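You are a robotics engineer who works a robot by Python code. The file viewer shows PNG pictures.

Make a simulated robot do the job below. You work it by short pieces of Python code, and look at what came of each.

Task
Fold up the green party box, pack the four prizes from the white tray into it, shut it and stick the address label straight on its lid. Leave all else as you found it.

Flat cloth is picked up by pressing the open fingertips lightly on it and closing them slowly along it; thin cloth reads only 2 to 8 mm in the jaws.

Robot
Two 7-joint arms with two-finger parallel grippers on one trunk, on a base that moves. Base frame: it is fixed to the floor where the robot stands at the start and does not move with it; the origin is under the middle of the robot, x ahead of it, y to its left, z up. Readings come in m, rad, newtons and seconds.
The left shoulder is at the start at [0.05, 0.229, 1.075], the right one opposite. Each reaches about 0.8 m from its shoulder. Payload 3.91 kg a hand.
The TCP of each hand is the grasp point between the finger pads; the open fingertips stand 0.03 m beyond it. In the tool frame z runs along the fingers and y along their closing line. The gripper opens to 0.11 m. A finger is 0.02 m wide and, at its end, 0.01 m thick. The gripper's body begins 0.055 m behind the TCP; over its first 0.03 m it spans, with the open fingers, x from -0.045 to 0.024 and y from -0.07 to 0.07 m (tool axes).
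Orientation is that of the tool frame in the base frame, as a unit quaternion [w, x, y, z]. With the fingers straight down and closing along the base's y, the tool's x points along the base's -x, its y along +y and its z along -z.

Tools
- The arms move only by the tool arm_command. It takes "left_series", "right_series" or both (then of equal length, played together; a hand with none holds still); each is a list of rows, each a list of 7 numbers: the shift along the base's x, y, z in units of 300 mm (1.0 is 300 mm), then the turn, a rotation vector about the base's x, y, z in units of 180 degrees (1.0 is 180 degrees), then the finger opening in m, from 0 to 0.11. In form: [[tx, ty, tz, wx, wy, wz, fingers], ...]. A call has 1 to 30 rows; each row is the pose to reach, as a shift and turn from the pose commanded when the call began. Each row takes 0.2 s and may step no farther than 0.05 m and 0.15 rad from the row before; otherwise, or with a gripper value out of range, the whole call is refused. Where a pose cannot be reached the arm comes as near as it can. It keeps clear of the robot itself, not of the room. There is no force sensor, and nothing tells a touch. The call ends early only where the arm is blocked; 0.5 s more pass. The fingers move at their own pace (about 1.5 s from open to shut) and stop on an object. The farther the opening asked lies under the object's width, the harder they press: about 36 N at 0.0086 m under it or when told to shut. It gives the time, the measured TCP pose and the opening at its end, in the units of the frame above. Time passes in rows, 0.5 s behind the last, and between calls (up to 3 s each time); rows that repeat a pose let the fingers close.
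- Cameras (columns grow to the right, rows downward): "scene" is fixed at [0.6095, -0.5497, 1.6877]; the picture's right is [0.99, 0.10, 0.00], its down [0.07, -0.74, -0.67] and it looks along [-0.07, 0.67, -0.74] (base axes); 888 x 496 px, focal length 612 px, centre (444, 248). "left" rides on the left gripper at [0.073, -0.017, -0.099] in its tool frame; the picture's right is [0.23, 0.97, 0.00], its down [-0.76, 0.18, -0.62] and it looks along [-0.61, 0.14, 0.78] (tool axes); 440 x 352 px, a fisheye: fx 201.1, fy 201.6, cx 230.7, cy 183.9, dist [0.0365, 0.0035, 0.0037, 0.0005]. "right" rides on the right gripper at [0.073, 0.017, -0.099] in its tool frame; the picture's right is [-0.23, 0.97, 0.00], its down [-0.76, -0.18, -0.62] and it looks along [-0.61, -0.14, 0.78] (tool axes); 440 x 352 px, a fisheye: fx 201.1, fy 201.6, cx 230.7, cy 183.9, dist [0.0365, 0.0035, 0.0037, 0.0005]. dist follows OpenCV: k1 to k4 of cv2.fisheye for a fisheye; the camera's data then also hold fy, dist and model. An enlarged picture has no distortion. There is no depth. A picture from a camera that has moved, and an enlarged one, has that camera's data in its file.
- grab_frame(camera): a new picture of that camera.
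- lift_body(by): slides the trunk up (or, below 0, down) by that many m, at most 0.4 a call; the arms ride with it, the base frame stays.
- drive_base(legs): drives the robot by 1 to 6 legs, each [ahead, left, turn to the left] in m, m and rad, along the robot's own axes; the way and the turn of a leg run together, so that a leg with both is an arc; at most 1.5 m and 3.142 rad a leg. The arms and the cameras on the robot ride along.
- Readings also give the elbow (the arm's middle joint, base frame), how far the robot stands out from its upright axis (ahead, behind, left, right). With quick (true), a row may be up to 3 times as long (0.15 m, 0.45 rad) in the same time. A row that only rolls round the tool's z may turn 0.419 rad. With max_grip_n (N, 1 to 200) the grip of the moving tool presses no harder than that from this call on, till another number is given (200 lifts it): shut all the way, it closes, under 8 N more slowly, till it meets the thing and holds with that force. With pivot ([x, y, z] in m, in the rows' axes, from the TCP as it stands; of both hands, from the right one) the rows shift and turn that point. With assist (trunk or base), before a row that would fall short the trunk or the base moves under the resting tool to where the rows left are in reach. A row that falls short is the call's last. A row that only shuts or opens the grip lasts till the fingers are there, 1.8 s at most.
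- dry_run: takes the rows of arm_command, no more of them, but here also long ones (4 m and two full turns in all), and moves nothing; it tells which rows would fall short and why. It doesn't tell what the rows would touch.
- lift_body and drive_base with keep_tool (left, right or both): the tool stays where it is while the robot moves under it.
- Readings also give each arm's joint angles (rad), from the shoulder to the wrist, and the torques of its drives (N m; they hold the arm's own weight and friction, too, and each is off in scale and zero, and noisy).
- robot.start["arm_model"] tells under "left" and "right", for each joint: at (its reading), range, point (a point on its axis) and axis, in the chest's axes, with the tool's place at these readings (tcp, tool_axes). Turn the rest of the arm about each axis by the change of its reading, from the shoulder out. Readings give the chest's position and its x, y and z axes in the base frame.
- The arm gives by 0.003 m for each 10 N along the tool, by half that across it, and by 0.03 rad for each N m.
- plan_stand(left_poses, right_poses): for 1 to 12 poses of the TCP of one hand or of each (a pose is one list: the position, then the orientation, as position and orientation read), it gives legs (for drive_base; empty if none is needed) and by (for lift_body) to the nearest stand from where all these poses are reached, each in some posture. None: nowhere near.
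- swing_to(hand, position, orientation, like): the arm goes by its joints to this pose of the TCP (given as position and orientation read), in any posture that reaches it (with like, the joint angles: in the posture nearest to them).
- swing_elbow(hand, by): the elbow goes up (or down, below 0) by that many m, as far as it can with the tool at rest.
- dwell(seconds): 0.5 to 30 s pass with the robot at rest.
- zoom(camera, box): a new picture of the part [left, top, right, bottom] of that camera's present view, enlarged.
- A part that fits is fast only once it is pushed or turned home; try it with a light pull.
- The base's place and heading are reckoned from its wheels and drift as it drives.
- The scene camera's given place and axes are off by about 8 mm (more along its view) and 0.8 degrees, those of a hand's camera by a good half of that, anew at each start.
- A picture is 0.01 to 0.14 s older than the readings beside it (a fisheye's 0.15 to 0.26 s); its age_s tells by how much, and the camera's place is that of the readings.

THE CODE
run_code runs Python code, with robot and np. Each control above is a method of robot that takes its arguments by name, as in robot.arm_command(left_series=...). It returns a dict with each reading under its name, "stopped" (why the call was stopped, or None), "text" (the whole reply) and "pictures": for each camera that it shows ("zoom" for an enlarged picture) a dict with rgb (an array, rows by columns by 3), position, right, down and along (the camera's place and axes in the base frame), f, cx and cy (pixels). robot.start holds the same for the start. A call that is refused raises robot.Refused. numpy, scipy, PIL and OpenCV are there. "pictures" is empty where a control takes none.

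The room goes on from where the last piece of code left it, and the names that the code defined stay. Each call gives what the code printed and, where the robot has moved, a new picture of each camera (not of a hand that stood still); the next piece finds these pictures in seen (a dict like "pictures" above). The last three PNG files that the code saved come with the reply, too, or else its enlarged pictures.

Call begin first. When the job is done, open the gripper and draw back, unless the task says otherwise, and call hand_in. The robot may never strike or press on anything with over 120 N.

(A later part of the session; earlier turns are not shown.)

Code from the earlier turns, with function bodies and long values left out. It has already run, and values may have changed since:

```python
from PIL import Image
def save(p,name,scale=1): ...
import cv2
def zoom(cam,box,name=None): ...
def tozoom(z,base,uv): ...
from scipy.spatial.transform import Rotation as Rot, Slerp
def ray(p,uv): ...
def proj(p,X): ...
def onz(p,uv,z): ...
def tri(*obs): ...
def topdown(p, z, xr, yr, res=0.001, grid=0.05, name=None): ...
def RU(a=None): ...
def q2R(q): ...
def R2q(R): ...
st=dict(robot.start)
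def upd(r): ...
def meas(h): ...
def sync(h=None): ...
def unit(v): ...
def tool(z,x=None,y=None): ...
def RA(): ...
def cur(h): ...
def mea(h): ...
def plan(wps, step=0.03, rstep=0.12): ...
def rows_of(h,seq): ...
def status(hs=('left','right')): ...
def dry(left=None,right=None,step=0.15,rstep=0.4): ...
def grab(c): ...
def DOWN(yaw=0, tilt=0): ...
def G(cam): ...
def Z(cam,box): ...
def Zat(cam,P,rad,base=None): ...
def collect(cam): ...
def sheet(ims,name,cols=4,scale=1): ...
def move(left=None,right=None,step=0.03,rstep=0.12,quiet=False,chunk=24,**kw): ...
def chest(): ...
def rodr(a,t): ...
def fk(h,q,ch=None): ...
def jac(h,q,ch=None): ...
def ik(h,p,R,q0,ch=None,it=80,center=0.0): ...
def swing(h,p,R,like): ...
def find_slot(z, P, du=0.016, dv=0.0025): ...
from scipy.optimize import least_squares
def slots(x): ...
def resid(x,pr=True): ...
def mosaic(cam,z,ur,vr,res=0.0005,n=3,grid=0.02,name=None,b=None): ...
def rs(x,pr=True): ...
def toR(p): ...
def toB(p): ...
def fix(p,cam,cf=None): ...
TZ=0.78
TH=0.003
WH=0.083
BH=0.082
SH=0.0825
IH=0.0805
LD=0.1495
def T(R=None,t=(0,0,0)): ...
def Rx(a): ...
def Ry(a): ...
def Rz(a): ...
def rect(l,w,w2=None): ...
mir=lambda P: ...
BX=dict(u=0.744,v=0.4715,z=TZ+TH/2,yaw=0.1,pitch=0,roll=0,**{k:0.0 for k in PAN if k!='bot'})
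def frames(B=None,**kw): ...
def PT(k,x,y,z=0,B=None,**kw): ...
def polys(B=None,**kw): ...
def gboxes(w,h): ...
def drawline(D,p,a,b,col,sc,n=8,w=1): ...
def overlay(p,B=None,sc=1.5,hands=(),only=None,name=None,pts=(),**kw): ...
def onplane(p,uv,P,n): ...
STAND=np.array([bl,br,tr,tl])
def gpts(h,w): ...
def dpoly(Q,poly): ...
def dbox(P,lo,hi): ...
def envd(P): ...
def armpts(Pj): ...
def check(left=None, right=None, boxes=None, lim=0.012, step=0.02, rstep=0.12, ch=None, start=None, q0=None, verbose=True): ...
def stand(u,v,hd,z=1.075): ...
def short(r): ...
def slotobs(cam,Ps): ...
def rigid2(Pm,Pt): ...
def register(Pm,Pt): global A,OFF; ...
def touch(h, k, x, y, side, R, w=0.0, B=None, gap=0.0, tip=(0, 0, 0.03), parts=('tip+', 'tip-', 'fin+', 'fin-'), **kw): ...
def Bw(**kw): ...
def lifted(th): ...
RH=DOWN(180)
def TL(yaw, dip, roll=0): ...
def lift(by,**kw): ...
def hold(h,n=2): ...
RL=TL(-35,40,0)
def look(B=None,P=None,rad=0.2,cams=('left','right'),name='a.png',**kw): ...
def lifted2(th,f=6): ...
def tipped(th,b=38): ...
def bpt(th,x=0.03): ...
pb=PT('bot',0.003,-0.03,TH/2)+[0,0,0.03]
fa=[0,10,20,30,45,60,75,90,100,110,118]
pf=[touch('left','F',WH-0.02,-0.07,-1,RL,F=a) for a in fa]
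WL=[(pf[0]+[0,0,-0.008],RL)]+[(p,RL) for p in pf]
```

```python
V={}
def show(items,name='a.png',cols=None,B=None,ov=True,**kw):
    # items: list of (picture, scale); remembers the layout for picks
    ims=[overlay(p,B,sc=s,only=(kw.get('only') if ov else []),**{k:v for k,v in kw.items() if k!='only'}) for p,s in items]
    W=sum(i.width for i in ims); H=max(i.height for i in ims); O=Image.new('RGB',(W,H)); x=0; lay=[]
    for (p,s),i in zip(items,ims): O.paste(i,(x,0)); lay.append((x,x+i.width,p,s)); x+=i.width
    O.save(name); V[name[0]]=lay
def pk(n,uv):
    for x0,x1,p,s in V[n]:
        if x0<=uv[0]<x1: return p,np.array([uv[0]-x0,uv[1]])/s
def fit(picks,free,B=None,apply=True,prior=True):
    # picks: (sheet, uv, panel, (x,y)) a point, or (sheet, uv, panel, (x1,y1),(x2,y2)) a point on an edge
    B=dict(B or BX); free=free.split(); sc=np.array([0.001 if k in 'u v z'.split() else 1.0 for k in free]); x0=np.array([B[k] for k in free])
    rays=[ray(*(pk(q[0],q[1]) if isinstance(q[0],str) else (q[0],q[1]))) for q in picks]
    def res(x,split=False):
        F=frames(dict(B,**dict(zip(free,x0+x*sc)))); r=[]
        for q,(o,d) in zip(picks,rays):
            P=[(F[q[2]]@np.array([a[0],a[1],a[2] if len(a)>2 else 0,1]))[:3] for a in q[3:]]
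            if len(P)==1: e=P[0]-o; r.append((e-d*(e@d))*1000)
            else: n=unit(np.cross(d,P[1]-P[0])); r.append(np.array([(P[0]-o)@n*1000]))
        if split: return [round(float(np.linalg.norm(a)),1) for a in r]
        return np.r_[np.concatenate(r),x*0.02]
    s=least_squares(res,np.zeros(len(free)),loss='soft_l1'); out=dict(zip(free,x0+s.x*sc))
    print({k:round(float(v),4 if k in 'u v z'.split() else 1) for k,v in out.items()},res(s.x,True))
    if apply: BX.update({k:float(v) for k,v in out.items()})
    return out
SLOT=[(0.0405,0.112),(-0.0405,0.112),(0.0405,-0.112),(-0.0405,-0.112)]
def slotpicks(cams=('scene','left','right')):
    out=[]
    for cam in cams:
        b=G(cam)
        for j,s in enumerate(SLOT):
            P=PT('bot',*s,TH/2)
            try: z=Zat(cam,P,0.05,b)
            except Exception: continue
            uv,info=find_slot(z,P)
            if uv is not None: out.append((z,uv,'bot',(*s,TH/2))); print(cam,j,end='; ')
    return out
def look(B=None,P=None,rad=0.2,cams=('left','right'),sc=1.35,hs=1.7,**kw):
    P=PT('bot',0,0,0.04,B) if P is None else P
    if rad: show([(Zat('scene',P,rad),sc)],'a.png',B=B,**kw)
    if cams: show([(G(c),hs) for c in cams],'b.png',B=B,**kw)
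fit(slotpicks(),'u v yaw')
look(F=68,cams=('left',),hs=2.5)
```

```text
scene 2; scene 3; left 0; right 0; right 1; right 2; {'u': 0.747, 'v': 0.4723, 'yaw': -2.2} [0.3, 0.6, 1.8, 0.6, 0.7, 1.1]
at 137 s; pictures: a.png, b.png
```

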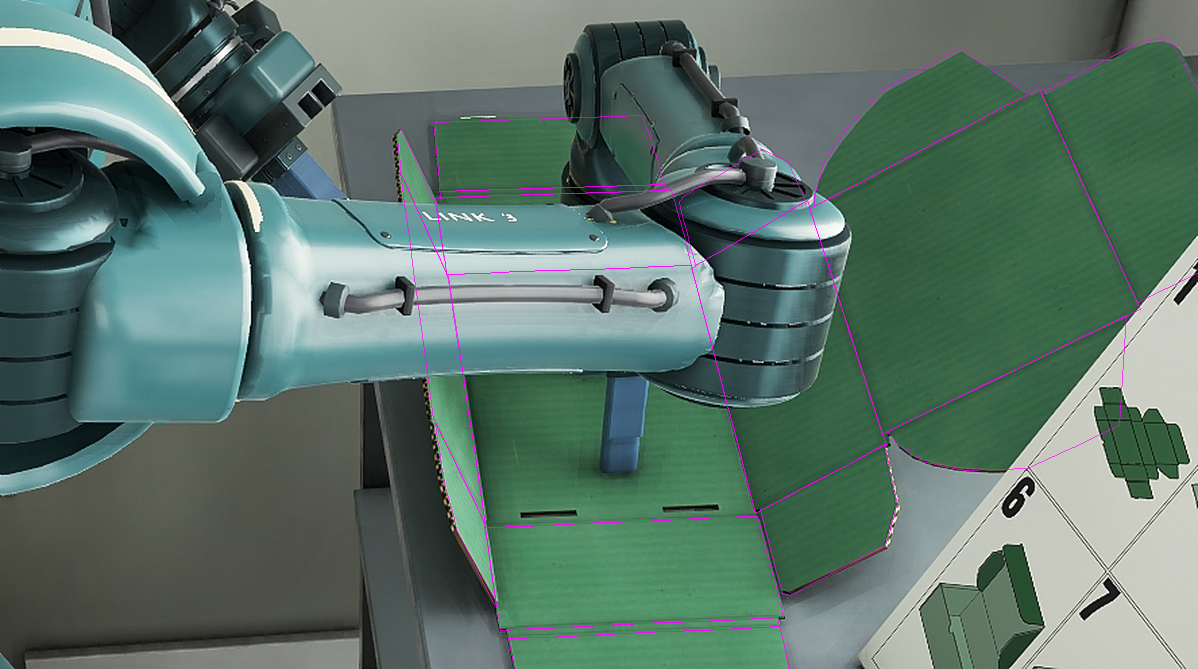

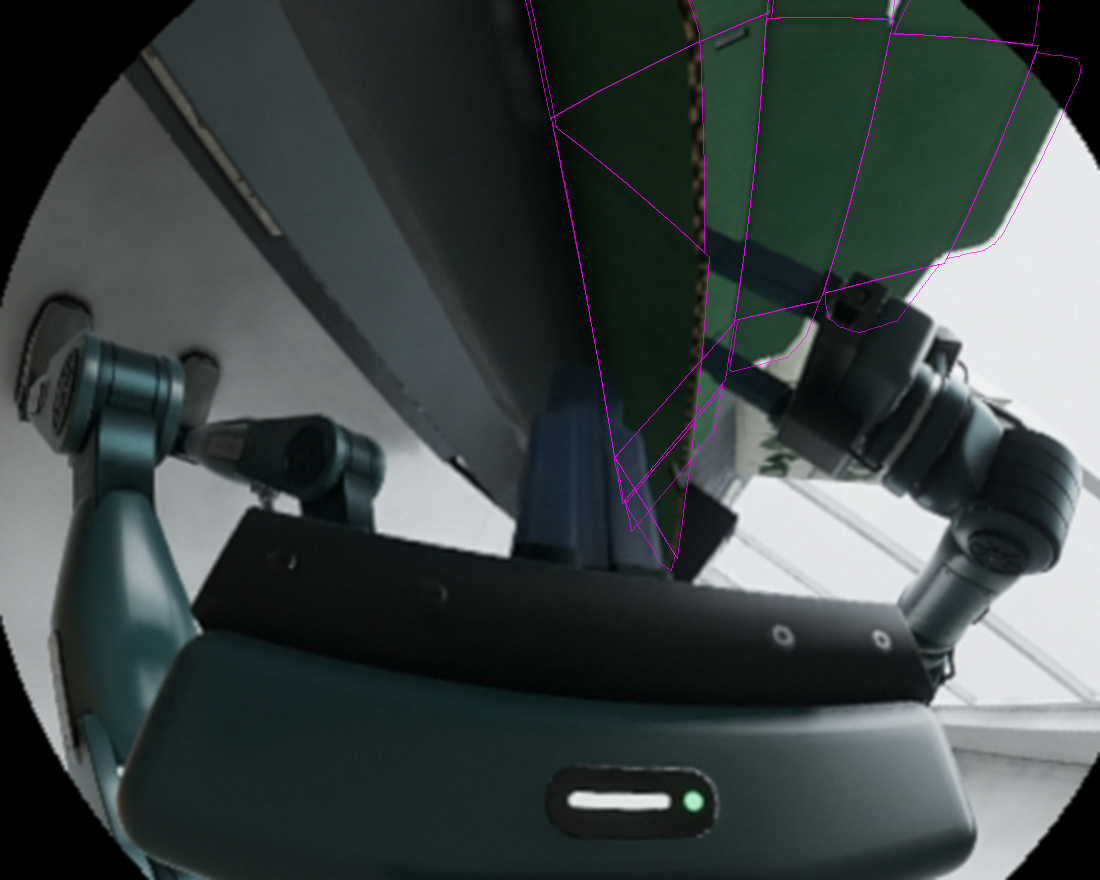

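```python
BX['F']=66.5
def press(h,p,R,depth=0.009,up=0.006,g=None):
    c=mea(h)[0]
    move(**{h:[([*cur(h)[0][:2],p[2]+up],None),(np.array(p)+[0,0,up],R,g)]},step=0.012,quiet=True); t0=np.array(st[h+'_joint torques'])
    move(**{h:[(np.array(p)+[0,0,-depth],R),(None,None)]},step=0.004); print('force',force(h,t0))
def force(h,t0):
    p,R,J,P=jac(h,st[h+'_joint angles']); dt=np.array(st[h+'_joint torques'])-t0
    return np.round(np.linalg.lstsq(J[:3].T,-dt,rcond=None)[0],1)
pb=PT('bot',0.018,0.0,TH/2)+[0,0,0.03]
press('right',pb,RH,0.009,g=0.09)
fa=[66,80,90,100,110,120,126,132]
pf=[touch('left','F',WH-0.02,-0.045,-1,RL,F=a) for a in fa]
WL=[(pf[0]+[-0.006,0,0],RL)]+[(p,RL) for p in pf]
res,notes=check(left=WL,boxes=[BX]+[Bw(F=a) for a in fa],lim=0.02); r=dry(left=WL)
```

```text
right pos [0.7648 0.4709 0.8126] err mm [-0.2 -0.6  8.6] rot err [ 0.   0.1 -0.2] w 0.0901 q [ 1.34  0.01 -1.75  1.16  1.43 -1.31 -1.68] elb [0.72 0.19 1.08]
force [-2.2 -2.8 18. ]
R.tip+-bot -1@0; R.tip--bot -1@0; L.tip--F -0@8; L.tip+-F 0@4; L.fin+-F 8@1; R.pod-F 13@6; L.fin--F 16@1; R.fin+-bot 18@0; R.fin--bot 18@0; R.body-F 18@8; H.- 27@8
left end q [ 0.86  1.06 -1.42  2.12  0.7  -0.52 -1.15]
every row is in reach
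at 139 s; pictures: scene, right
```

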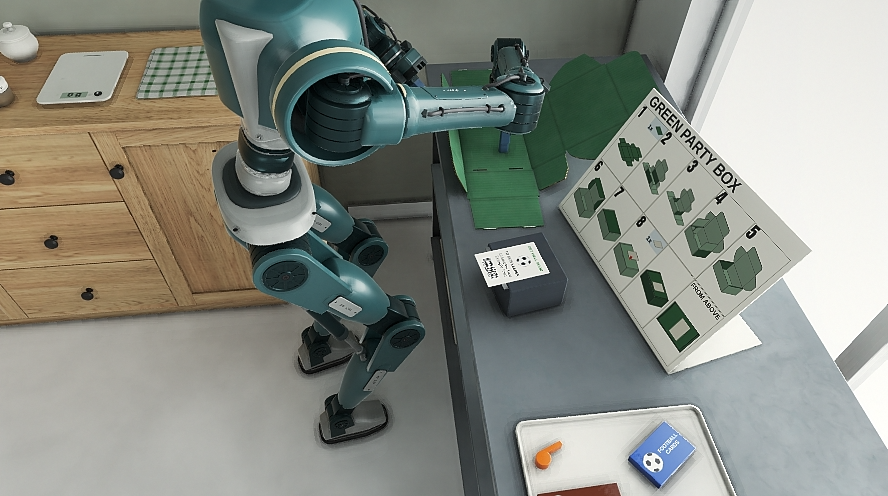

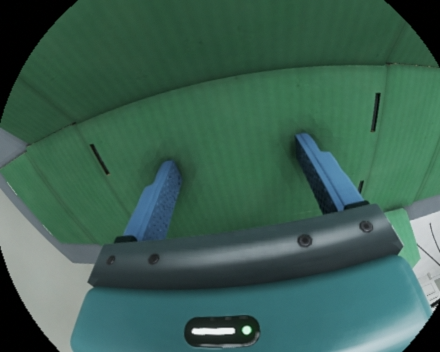

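```python
move(left=WL[:1],step=0.012,quiet=True); t0=np.array(st['left_joint torques']); move(left=WL[1:],step=0.007); hold('left',2); print(force('left',t0))
show([(Zat('scene',PT('F',0.04,0.1),0.12),0.9),(G('left'),1.5)],'c.png',F=132)
move(left=WL[2:-1][::-1]+[WL[1]],step=0.01); hold('left',1)
show([(Zat('scene',PT('F',0.04,0.1),0.12),0.9),(G('left'),1.5)],'a.png',F=90)
```

```text
left pos [0.6896 0.5306 0.8539] err mm [-0.6 -1.4  1.9] rot err [ 0.   0.  -0.1] w 0.0 q [ 1.43  1.01 -2.08  2.13  0.31 -0.38 -0.54] elb [0.41 0.82 1.12]
left pos [0.6897 0.5306 0.8539] err mm [-0.5 -1.4  1.9] rot err [ 0.   0.  -0.1] w 0.0 q [ 1.43  1.01 -2.08  2.13  0.31 -0.38 -0.54] elb [0.41 0.82 1.12]
[-10.1   0.4  -1.4]
left pos [0.6147 0.5346 0.8543] err mm [ 0.5 -0.4  1.9] rot err [ 0.1 -0.3  0.1] w 0.0 q [ 1.31  1.22 -2.07  2.34  0.12 -0.43 -0.53] elb [0.34 0.83 1.12]
left pos [0.6149 0.5345 0.8544] err mm [ 0.7 -0.4  2. ] rot err [ 0.1 -0.3  0.1] w 0.0 q [ 1.31  1.22 -2.07  2.34  0.12 -0.43 -0.53] elb [0.34 0.83 1.12]
at 147 s; pictures: scene, left, c.png, a.png
```

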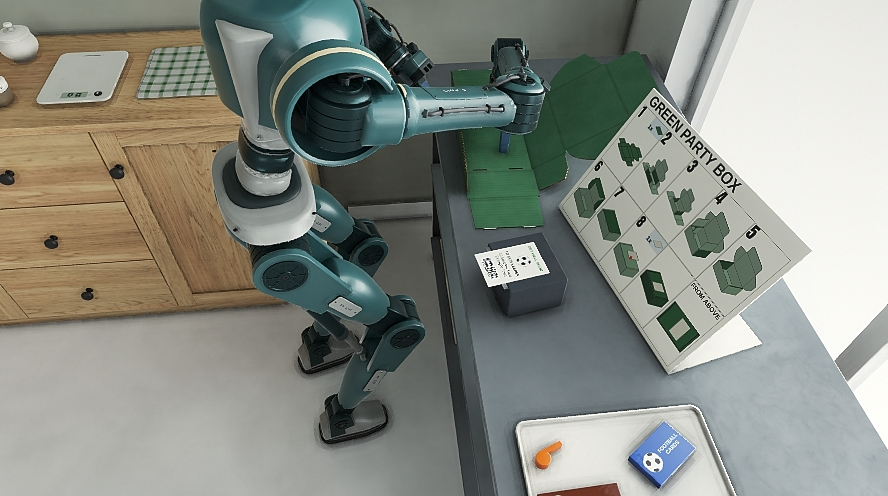

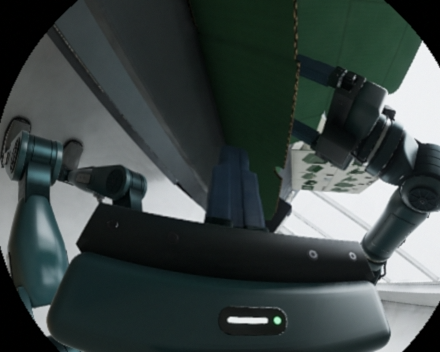

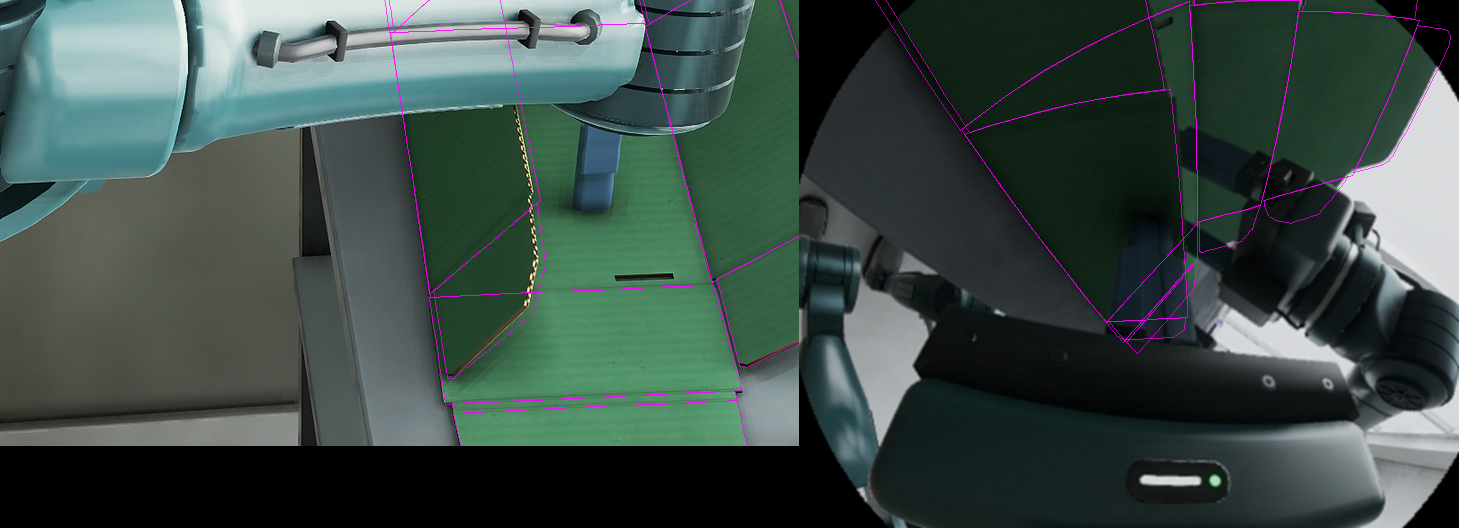

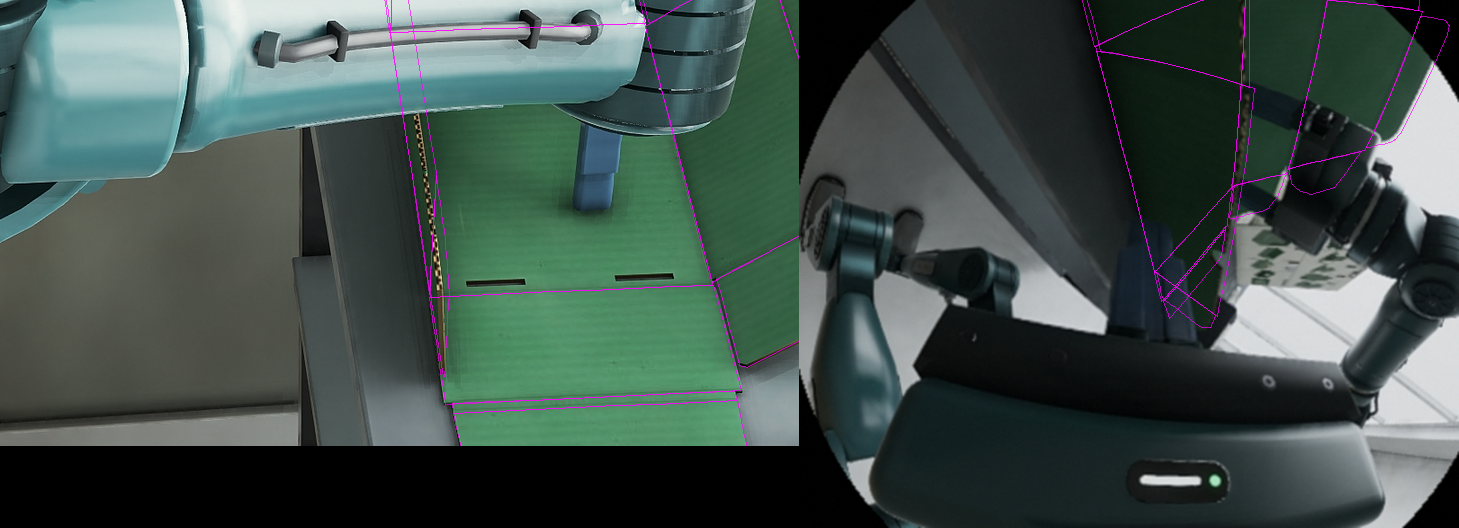

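```python
BX['F']=87
def boxrot(B=None): return Rot.from_euler('z',(B or BX)['yaw'],degrees=True)
def backstate(B0,a):
    return dict(B0,B=a,lid=(-3 if a<95 else -(a-92)))
ba=[35,45,60,75,90,105,120,130]
for (u,v,yw) in [(0.70,0.53,60),(0.70,0.53,80)]:
  B0=Bw(u=u,v=v,yaw=yw); Rh=DOWN(yw); phh=PT('bot',-0.04,0.01,TH/2,B0)+[0,0,0.03]
  print(u,v,yw,'holder',np.round(ik('right',phh,Rh,st['right_joint angles'])[0],2),ik('right',phh,Rh,st['right_joint angles'])[1])
  for dy,dip in [(20,10),(25,14),(30,16),(35,20)]:
    R=TL(yw-90-dy,dip,-90)
    P=[touch('left','B',0.069,0.110,-1,R,B=backstate(B0,a)) for a in ba]
    print(' ',dy,dip,end=' ')
    check(left=[(p,R) for p in P],boxes=[backstate(B0,a) for a in ba],start={'left':(P[0],R,0),'right':(phh,Rh,0.09)},q0={'left':[0.8,1.4,-1.4,1.6,0.5,-0.6,-2]},lim=0.01,step=0.03)
```

```text
0.7 0.53 60 holder [ 1.24 -0.06 -1.68  1.35  1.27 -1.42  0.68] 1.4911964770438543e-06
  20 10 L.fin+-BL -1@1; R.j6-tuck -1@7; L.tip+-B -0@7; R.tip+-bot -0@0; R.tip--bot -0@0; L.pod-table 0@0; L.tip+-BL 0@7; R.j6-lid 2@7; L.tip+-lid 4@4; L.tip+-DL 5@5; L.tip--B 5@0; L.tip--BL 6@0; L.fin--BL 7@0; L.body-DL 8@0; L.tip--lid 9@0; L.fin--DL 9@0; L.tip--DL 9@0; L.fin+-DL 9@0
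left end q [-0.1   1.22 -0.54  1.76 -0.22  0.76 -2.14]
  25 14 L.fin+-BL -1@1; R.j6-tuck -1@7; L.tip+-BL -0@7; L.tip+-B -0@2; R.tip+-bot -0@0; R.tip--bot -0@0; L.body-DL 2@0; R.j6-lid 2@7; L.cam-DL 3@1; L.tip+-lid 4@4; L.tip+-DL 5@5; L.tip--B 5@0; L.tip--BL 6@0; L.fin+-DL 7@0; L.fin--DL 7@0; L.pod-table 7@0; L.tip--DL 8@0; L.tip--lid 8@0; L.fin--BL 8@0; L.car--DL 9@0
left end q [ 0.25  1.31 -0.92  1.75 -0.18  0.78 -2.15]
  30 16 L.tip+-BL -1@7; L.fin+-BL -1@0; L.body-DL -1@0; R.j6-tuck -1@7; L.tip+-B -0@3; R.tip+-bot -0@0; R.tip--bot -0@0; L.cam-DL 1@1; R.j6-lid 2@7; L.tip+-DL 4@5; L.tip+-lid 5@5; L.tip--B 5@0; L.fin+-DL 5@0; L.fin--DL 5@0; L.tip--BL 6@0; L.car+-DL 6@0; L.car--DL 6@0; L.tip--DL 7@0; L.tip--lid 8@0; L.fin--BL 10@0
left end q [ 0.44  1.31 -1.1   1.71 -0.24  0.85 -2.1 ]
  35 20 L.cam-DL -1@2; L.tip+-BL -1@6; R.j6-tuck -1@7; L.body-DL -1@0; L.fin+-BL -0@0; L.tip+-B -0@3; R.tip+-bot -0@0; R.tip--bot -0@0; L.car+-DL 2@0; L.car--DL 2@0; L.fin+-DL 2@0; R.j6-lid 2@7; L.tip+-DL 3@6; L.fin--DL 4@0; L.tip--B 4@7; L.tip+-lid 4@5; L.tip--BL 5@7; L.tip--DL 5@0; L.stalk-DL 7@1; L.tip--lid 8@0
left end q [ 0.6   1.3  -1.22  1.69 -0.36  0.89 -2.  ]
0.7 0.53 80 holder [ 1.27 -0.03 -1.7   1.35  1.29 -1.4   0.31] 1.5034803190042019e-06
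  20 10 L.fin+-BL -1@1; R.j6-tuck -1@7; L.tip+-B -0@2; R.tip+-bot -0@0; R.tip--bot -0@0; L.tip+-BL 0@5; R.j6-lid 2@7; L.tip+-lid 4@4; L.tip+-DL 5@5; L.tip--B 5@0; L.tip--BL 6@0; L.fin--BL 7@0; L.body-DL 8@0; L.tip--lid 9@0; L.fin--DL 9@0; L.tip--DL 9@0; L.fin+-DL 9@0
left end q [ 0.33  1.43 -1.39  2.09 -2.06 -0.6  -0.26]
  25 14 L.fin+-BL -1@1; R.j6-tuck -1@7; L.tip+-BL -0@7; R.tip+-bot -0@0; R.tip--bot -0@0; L.tip+-B 0@2; L.body-DL 2@0; R.j6-lid 2@7; L.cam-DL 3@1; L.tip+-lid 4@4; L.tip+-DL 5@5; L.tip--B 5@0; L.tip--BL 6@0; L.fin+-DL 7@0; L.fin--DL 7@0; L.tip--DL 8@0; L.tip--lid 8@0; L.fin--BL 8@0; L.car--DL 9@0
left end q [ 0.46  1.46 -1.46  2.09 -2.23 -0.5  -0.06]
  30 16 L.tip+-BL -1@7; L.fin+-BL -1@0; L.body-DL -1@0; R.j6-tuck -1@7; R.tip+-bot -0@0; R.tip--bot -0@0; L.tip+-B -0@2; L.cam-DL 1@1; R.j6-lid 2@7; L.tip+-DL 4@5; L.tip+-lid 5@5; L.tip--B 5@0; L.fin+-DL 5@0; L.fin--DL 5@0; L.tip--BL 6@0; L.car+-DL 6@0; L.car--DL 6@0; L.tip--DL 7@0; L.tip--lid 8@0; L.fin--BL 10@0
left end q [-0.34  1.38 -0.51  2.07  0.26  0.39 -2.61]
  35 20 L.cam-DL -1@2; L.tip+-BL -1@6; R.j6-tuck -1@7; L.body-DL -1@0; L.fin+-BL -0@0; R.tip+-bot -0@0; R.tip--bot -0@0; L.tip+-B -0@0; L.car+-DL 2@0; L.car--DL 2@0; L.fin+-DL 2@0; R.j6-lid 2@7; L.tip+-DL 3@6; L.fin--DL 4@0; L.tip--B 4@7; L.tip+-lid 4@5; L.tip--BL 5@7; L.tip--DL 5@0; L.stalk-DL 7@1; L.tip--lid 8@0
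left end q [ 0.15  1.46 -1.    2.06  0.18  0.4  -2.49]
at 147 s; pictures: none, as the robot has not moved
```

```python
move(left=[(cur('left')[0]+[-0.02,0.04,0.03],RL),([0.58,0.72,1.04],DOWN(-70,10))])
c=PT('bot',0,0,TH/2)+[0,0,0.03]
move(right=[(cur('right')[0]+[0,0,0.02],None),(c+[0,0,0.12],RH),(c+[0,0,0.12],DOWN(90)),(c+[0,0,0.12],DOWN(BX['yaw'])),(c+[0,0,0.006],DOWN(BX['yaw']),0.11)])
def boxclear(states):
    out={}
    for i,B in enumerate(states):
        for k,P in polys(B).items():
            Q=np.vstack([np.linspace(P[j],P[(j+1)%len(P)],8) for j in range(len(P))])
            d=envd(Q); d.pop('table'); d['standbase']=dpoly(Q-[0,0,TZ],[(0.85,0.227),(0.94,-0.18),(1.126,-0.14),(1.04,0.27)]).min()
            for o,v in d.items():
                if v<out.get(o,(9,))[0]: out[o]=(round(float(v),3),k,i)
    print(out)
def lerpB(B0,B1,n): return [{k:B0[k]+(B1[k]-B0[k])*s for k in B0} for s in np.linspace(0,1,n)]
B1=Bw(u=0.72,v=0.53,yaw=0); B2=Bw(u=0.72,v=0.53,yaw=80)
boxclear(lerpB(BX,B1,4)+lerpB(B1,B2,20))
```

```text
left pos [0.579  0.7195 1.0425] err mm [-1.  -0.5  2.5] rot err [ 0.  -0.  -0.1] w 0.0 q [ 2.02  1.41 -1.8   2.05  1.86 -1.61 -0.84] elb [0.29 0.84 1.18]
right pos [0.7467 0.4723 0.8219] err mm [-0.3  0.1  2.9] rot err [-0.2 -0.1 -0.1] w 0.1097 q [ 1.35  0.03 -1.75  1.26  1.41 -1.33  1.58] elb [0.72 0.18 1.09]
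{'disp': (0.076, 'IR', 0), 'cab': (0.142, 'IL', 19), 'wall': (0.144, 'tuck', 22), 'stand': (0.033, 'IR', 13), 'standbase': (0.033, 'IR', 13)}
at 159 s; pictures: scene, right, left
```

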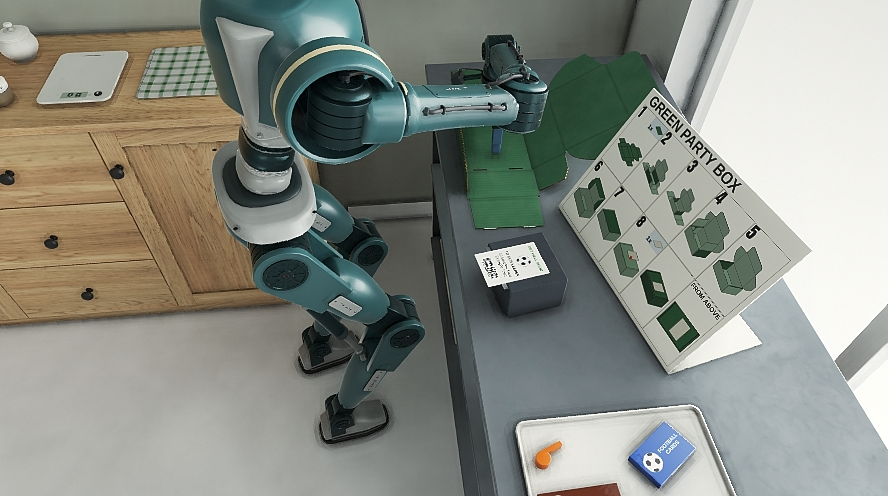

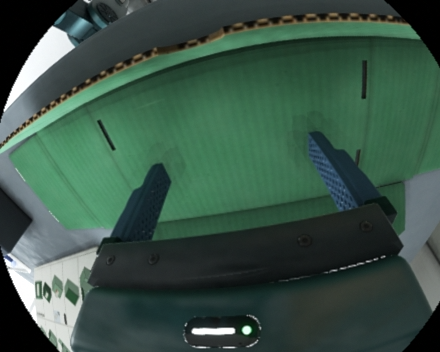

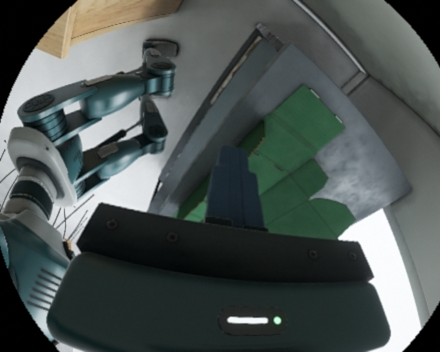

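```python
def slide(h,u,v,yaw,step=0.01,n=None):
    p,R=cur(h); M0=T(Rz(BX['yaw']),(BX['u'],BX['v'],0)); rel=np.linalg.inv(M0)@T(R.as_matrix(),p); W=[]
    n=n or max(1,int(abs(yaw-BX['yaw'])/4))
    for B in lerpB(BX,Bw(u=u,v=v,yaw=yaw),n+1)[1:]:
        M=T(Rz(B['yaw']),(B['u'],B['v'],0))@rel; W.append((M[:3,3],Rot.from_matrix(M[:3,:3])))
    move(**{h:W},step=step,rstep=0.08); BX.update(u=u,v=v,yaw=yaw)
def find_slot(z,P,yaw=None):
    yaw=BX['yaw'] if yaw is None else yaw; M=Rz(yaw)
    res=0.00025; us=np.arange(-0.032,0.032,res); vs=np.arange(-0.02,0.02,res)
    U,V_=np.meshgrid(us,vs,indexing='ij'); X=np.stack([U,V_,0*U],-1)@M.T+P
    uv=proj(z,X).astype(np.float32); im=cv2.remap(z['rgb'].astype(np.uint8),uv[...,0],uv[...,1],cv2.INTER_LINEAR,borderValue=(0,255,0)).astype(float)
    g=(im[...,1]-0.5*(im[...,0]+im[...,2])); m=(g<0.5*np.median(g)).astype(np.uint8)
    n,lab,stt,cen=cv2.connectedComponentsWithStats(m)
    for i in range(1,n):
        w,hh=stt[i,2]*res,stt[i,3]*res
        if 0.029<hh<0.034 and 0.003<w<0.009 and stt[i,1]>0 and stt[i,1]+stt[i,3]<len(us) and 0.9e-4<stt[i,4]*res**2<2e-4:
            Q=M@np.array([us[0]+cen[i][1]*res,vs[0]+cen[i][0]*res,0])+P
            return proj(z,Q),(hh,w,Q[0],Q[1])
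    return None,None
press('right',c,DOWN(BX['yaw']),0.002)
slide('right',0.72,0.53,0); hold('right',1); fit(slotpicks(),'u v yaw')
slide('right',0.72,0.535,30); hold('right',1); fit(slotpicks(),'u v yaw')
look(cams=())
```

```text
right pos [0.7454 0.472  0.8132] err mm [-1.6 -0.2  2.2] rot err [-0.1 -0.1  0. ] w 0.1097 q [ 1.33  0.02 -1.76  1.24  1.4  -1.32  1.58] elb [0.72 0.18 1.08]
force [ 0.3 -0.1  1.3]
right pos [0.7189 0.5295 0.8147] err mm [-1.1 -0.5  3.7] rot err [-0.  -0.1 -0.4] w 0.1097 q [ 1.31 -0.18 -1.75  1.04  1.41 -1.33  1.54] elb [0.69 0.24 1.08]
right pos [0.7186 0.5296 0.8147] err mm [-1.4 -0.4  3.7] rot err [-0.  -0.1 -0.4] w 0.1097 q [ 1.31 -0.18 -1.75  1.04  1.41 -1.33  1.54] elb [0.69 0.24 1.08]
Traceback (most recent call last):
  File "code47", line 21, in <module>
    slide('right',0.72,0.53,0); hold('right',1); fit(slotpicks(),'u v yaw')
                                                 ~~~^^^^^^^^^^^^^^^^^^^^^^^
  File "code42", line 23, in fit
    s=least_squares(res,np.zeros(len(free)),loss='soft_l1'); out=dict(zip(free,x0+s.x*sc))
  File "code42", line 22, in res
    return np.r_[np.concatenate(r),x*0.02]
                 ~~~~~~~~~~~~~~^^^
ValueError: need at least one array to concatenate
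at 162 s; pictures: scene, right, 308_zoom.png, 309_zoom.png, 310_zoom.png
```

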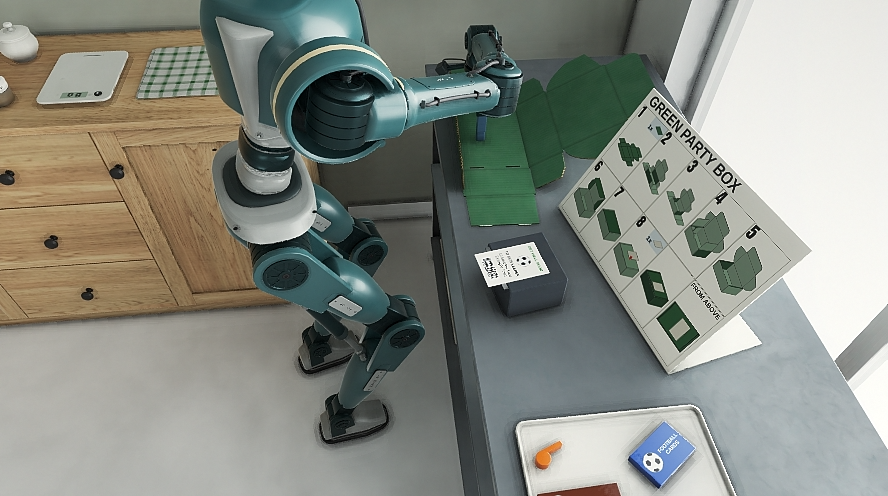

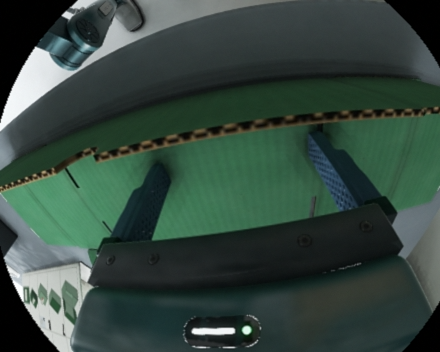

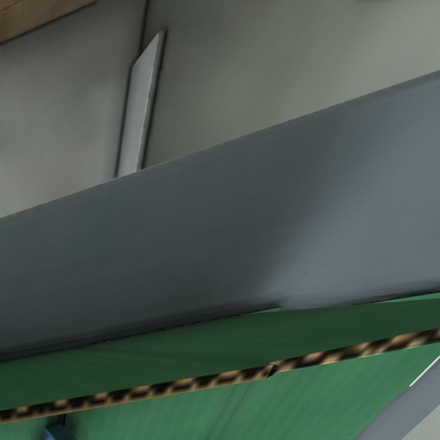

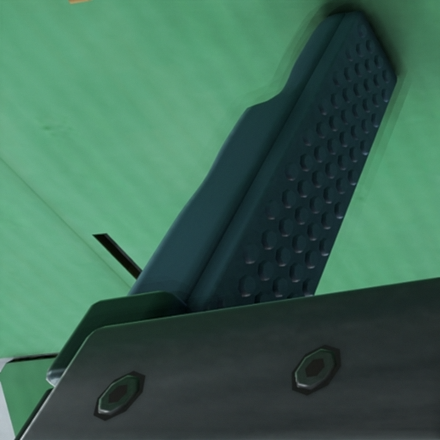

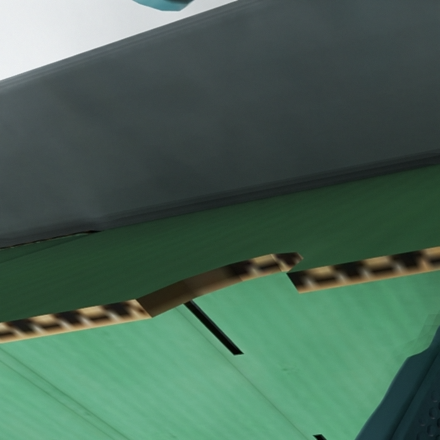

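```python
BX.update(u=0.74,v=0.483,yaw=-2)
fit(slotpicks(('scene',)),'u v yaw')
look(cams=())
```

```text
scene 2; scene 3; {'u': 0.7438, 'v': 0.4809, 'yaw': -3.5} [0.2, 0.2]
at 162 s; pictures: a.png
```

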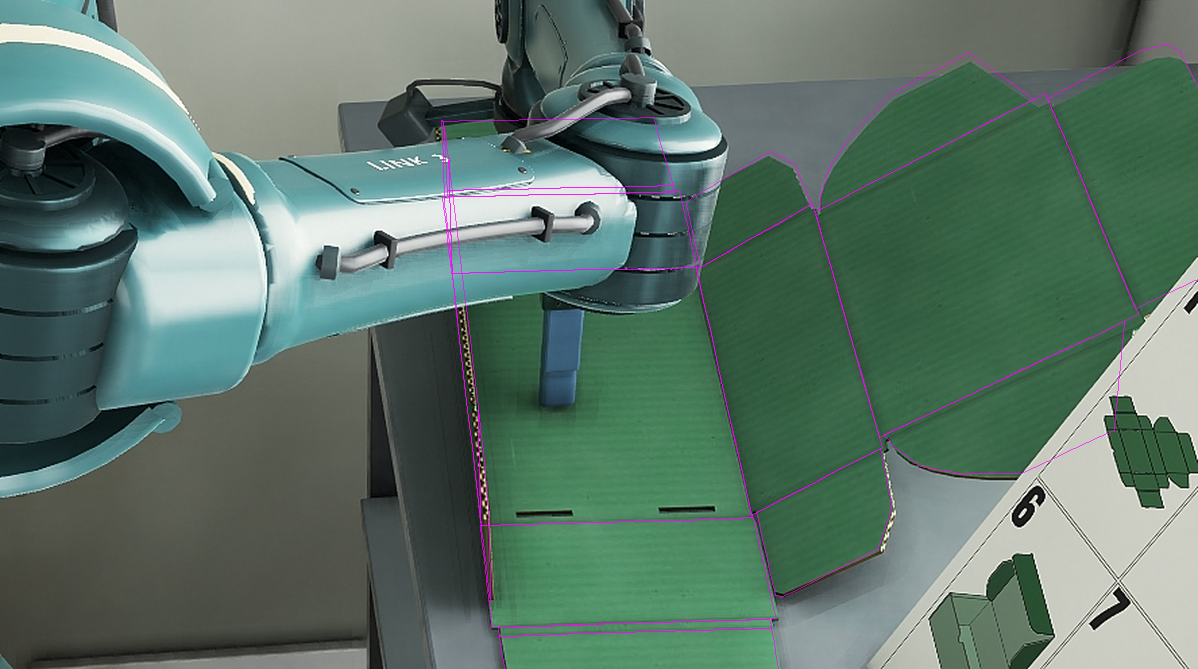

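```python
c=PT('bot',0.015,0,TH/2)+[0,0,0.03]
press('right',c,DOWN(BX['yaw']),0.0055)
slide('right',0.73,0.505,-2); hold('right',1)
pk_=slotpicks(('scene','right')); 
if len(pk_)>1: fit(pk_,'u v yaw')
look(cams=())
```

```text
right pos [0.7594 0.4806 0.8127] err mm [0.6 0.6 5.2] rot err [-0.  -0.2  0.2] w 0.1103 q [ 1.33 -0.02 -1.75  1.14  1.42 -1.31  1.53] elb [0.71 0.2  1.08]
force [-1.6 -3.2 10.6]
right pos [0.748  0.5029 0.8128] err mm [ 3.  -1.5  5.3] rot err [-0.  -0.1 -0.3] w 0.1096 q [ 1.31 -0.09 -1.74  1.07  1.41 -1.32  1.52] elb [0.7  0.22 1.08]
right pos [0.7478 0.5031 0.8127] err mm [ 2.8 -1.4  5.2] rot err [-0.  -0.2 -0.2] w 0.1096 q [ 1.31 -0.1  -1.74  1.07  1.41 -1.32  1.52] elb [0.7  0.22 1.08]
scene 2; scene 3; right 1; right 3; {'u': 0.7396, 'v': 0.4883, 'yaw': -3.0} [0.4, 0.5, 1.1, 1.3]
at 166 s; pictures: scene, right, a.png
```

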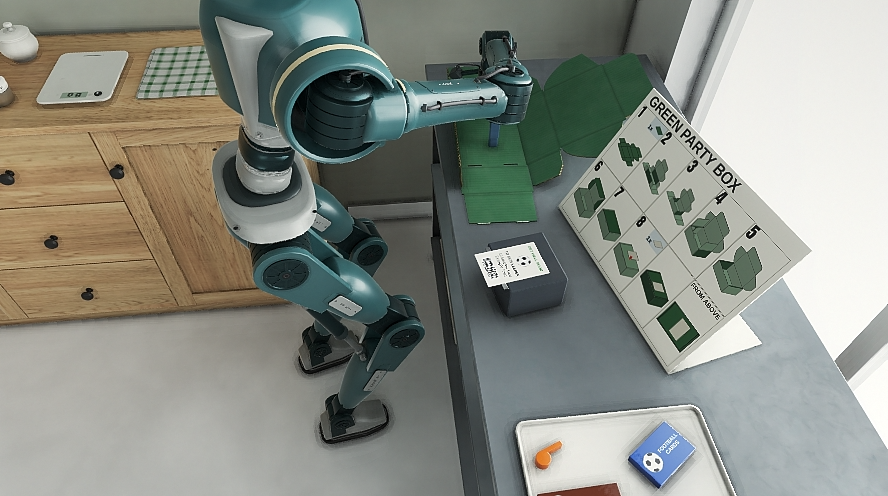

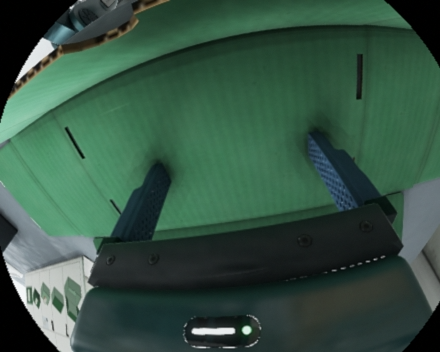

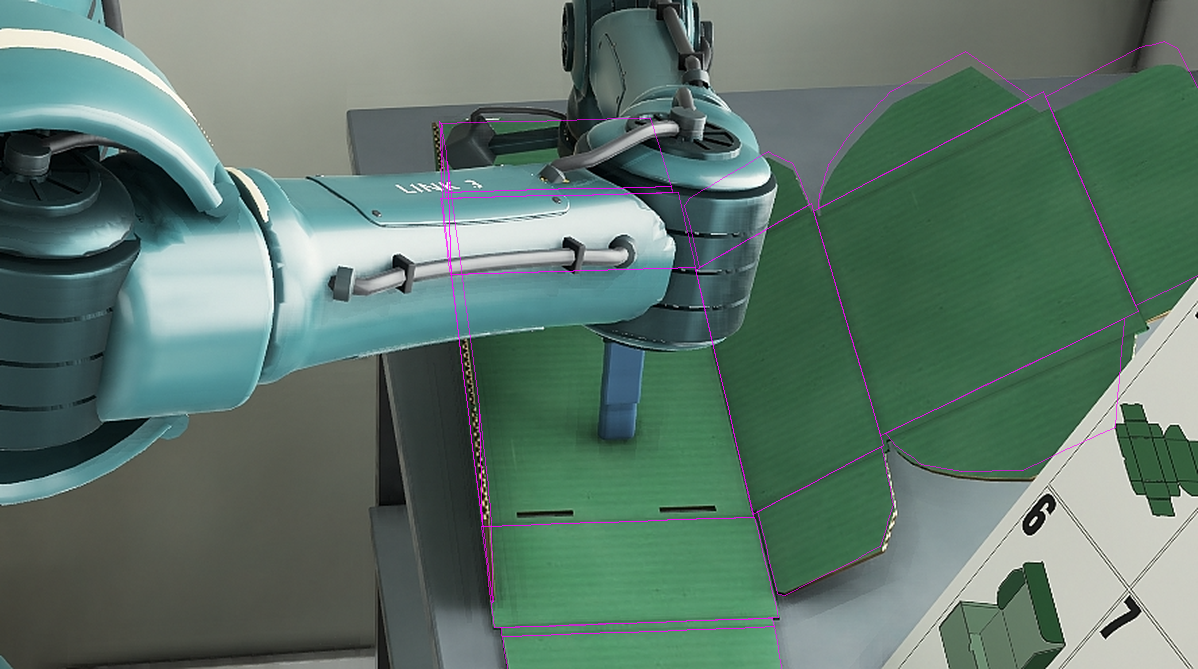

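```python
BX.update(lid=-5,B=34.5)
def pinchR(k,flip=1,B=None):
    # tool along the panel toward its crease, closing across the panel; flip picks the camera side (+1: panel's +y)
    F=frames(B)[k]; return tool(-F[:3,0],x=flip*F[:3,1])
Rp=pinchR('F',1); pp=PT('F',WH-0.003,0.04); print(Rp.apply([1,0,0]),pp)
move(right=[(cur('right')[0]+[0,0,0.012],None),(cur('right')[0]+[0,0,0.11],None,0.04),(pp+[0,0,0.06],Rp),(pp+[0,0,0.04],Rp)])
hold('right',1); look(cams=('right',),rad=0)
```

```text
[-0.0517 -0.9987  0.    ] [0.6564 0.4525 0.8614]
right pos [0.6556 0.4514 0.9031] err mm [-0.8 -1.2  1.7] rot err [-0.   0.4  0. ] w 0.0404 q [ 1.52  0.08 -1.73  1.72  1.45 -1.44  0.41] elb [0.73 0.17 1.14]
right pos [0.6555 0.4514 0.9033] err mm [-0.9 -1.2  1.9] rot err [-0.   0.4 -0.1] w 0.0404 q [ 1.52  0.08 -1.73  1.72  1.45 -1.44  0.41] elb [0.73 0.17 1.14]
at 171 s; pictures: scene, right, b.png
```

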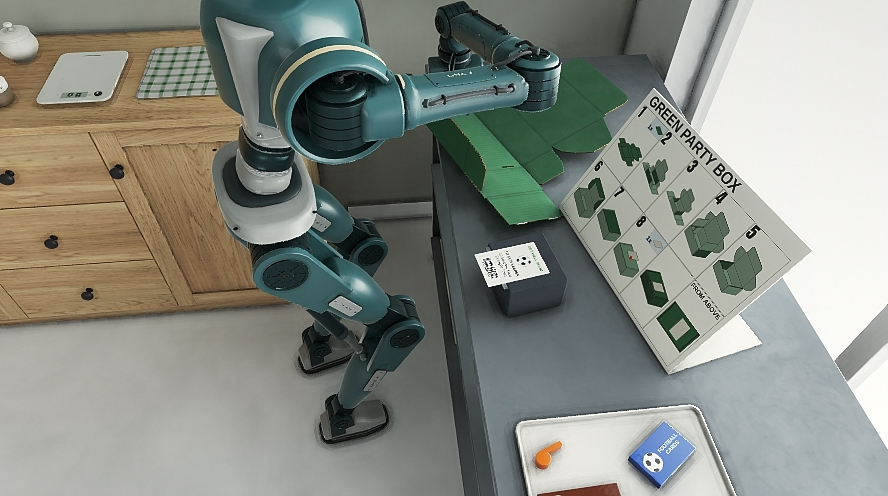

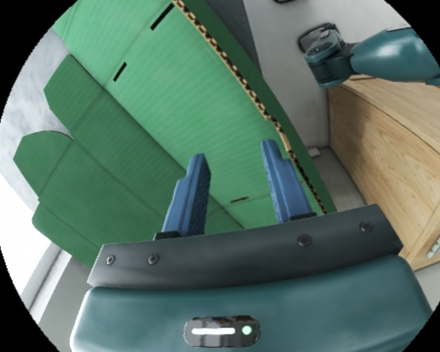

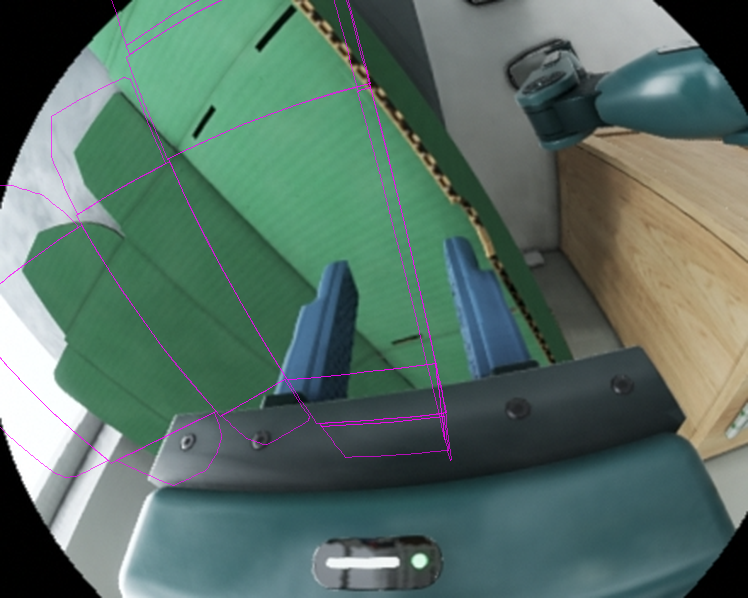

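```python
show([(Zat('scene',[0.75,0.45,0.8],0.22),1.5)],'a.png',ov=False)
show([(G('left'),1.8),(G('right'),1.8)],'b.png',ov=False)
```

```text
at 171 s; pictures: a.png, b.png
```

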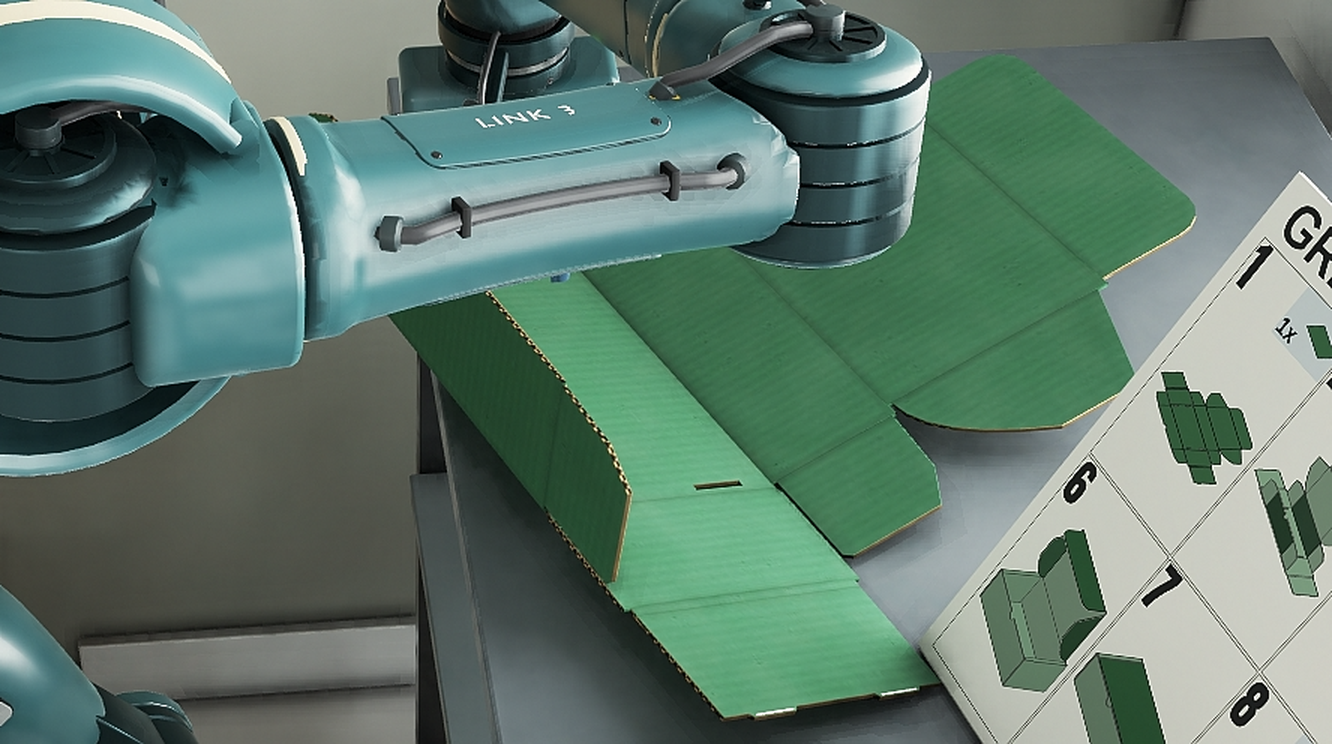

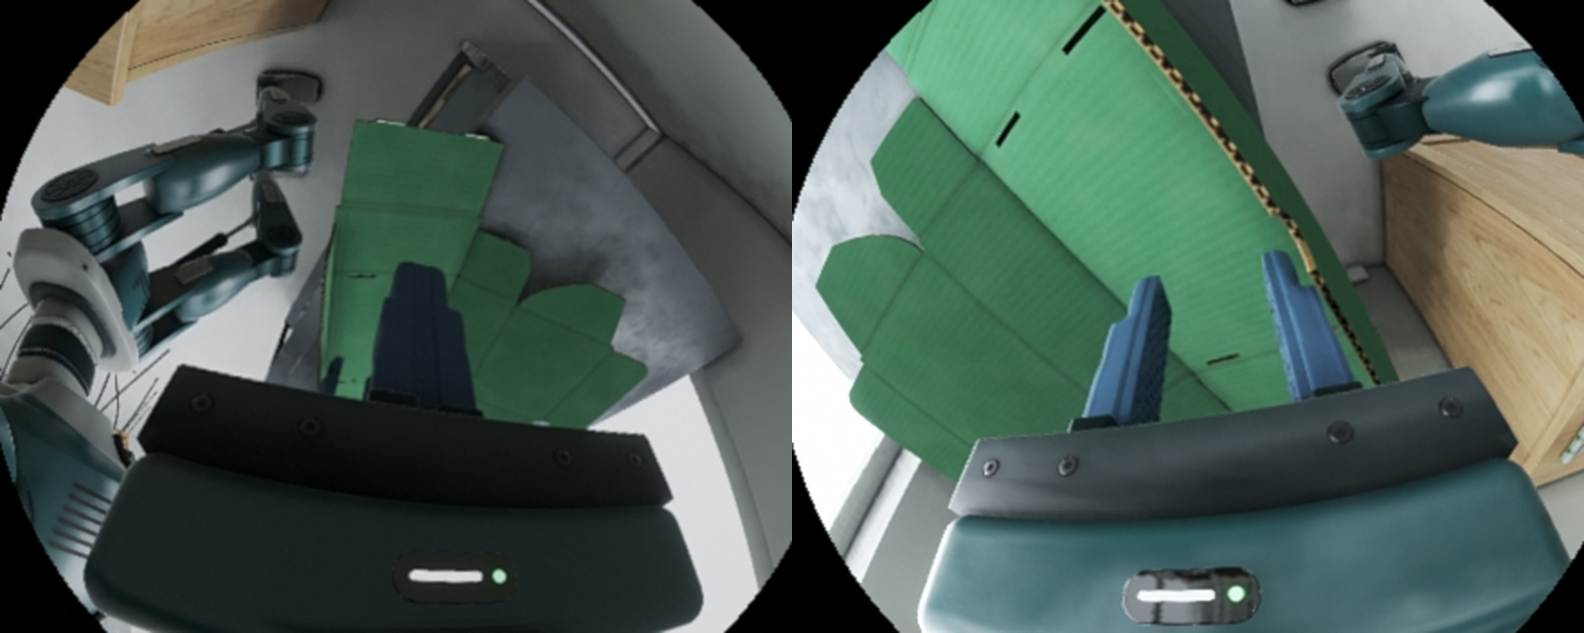

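```python
BX.update(yaw=22,pitch=20,z=0.81)
fit([('a',(718,485),'bot',(0.0405,-0.112)),('a',(778,486),'bot',(0.077,-0.117)),('a',(724,718),'IR',(IH,-0.071)),('a',(628,611),'SR',(SH,-0.0775)),('a',(858,581),'SR',(SH,0.0775)),
('a',(630,490),'FR',(0.072,-0.065)),('a',(893,407),'B',(BH,-0.116)),('a',(1104,282),'lid',(LD,-0.105)),('a',(941,506),'BR',(0.072,0.065)),('b',(356,121),'IL',(IH,0.071)),('b',(502,143),'IL',(IH,-0.071)),
('b',(1084,30),'bot',(-0.0405,-0.112)),('b',(1008,129),'bot',(0.0405,-0.112)),('b',(1222,359),'bot',(0.0405,0.112)),('b',(1200,120),'F',(WH,0),(WH,0.1))],'u v z yaw pitch F B lid')
print({k:np.round(P[:,2].min(),4) for k,P in polys().items()}); boxclear([BX])
show([(Zat('scene',[0.85,0.23,0.8],0.06),0.8),(G('right'),1.5)],'a.png',pts=STAND)
show([(Zat('scene',[0.95,0.0,0.9],0.25),1)],'b.png',pts=STAND)
```

```text
{'u': 0.6882, 'v': 0.4491, 'z': 0.801, 'yaw': 20.6, 'pitch': 15.8, 'F': 79.3, 'B': 36.0, 'lid': -7.6} [1.8, 2.6, 0.1, 1.8, 0.8, 2.6, 1.4, 1.5, 2.5, 1.8, 2.6, 2.2, 1.8, 1.2, 0.1]
{'bot': np.float64(0.7801), 'F': np.float64(0.822), 'B': np.float64(0.7801), 'FL': np.float64(0.825), 'FR': np.float64(0.825), 'BL': np.float64(0.7811), 'BR': np.float64(0.7811), 'lid': np.float64(0.8084), 'DL': np.float64(0.809), 'DR': np.float64(0.809), 'tuck': np.float64(0.8411), 'SL': np.float64(0.7799), 'SR': np.float64(0.7799), 'TL': np.float64(0.7809), 'TR': np.float64(0.7809), 'IL': np.float64(0.7809), 'IR': np.float64(0.7809)}
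{'disp': (0.05, 'IR', 0), 'cab': (0.234, 'IL', 0), 'wall': (0.277, 'IL', 0), 'stand': (0.002, 'IR', 0), 'standbase': (0.002, 'IR', 0)}
at 171 s; pictures: a.png, b.png
```

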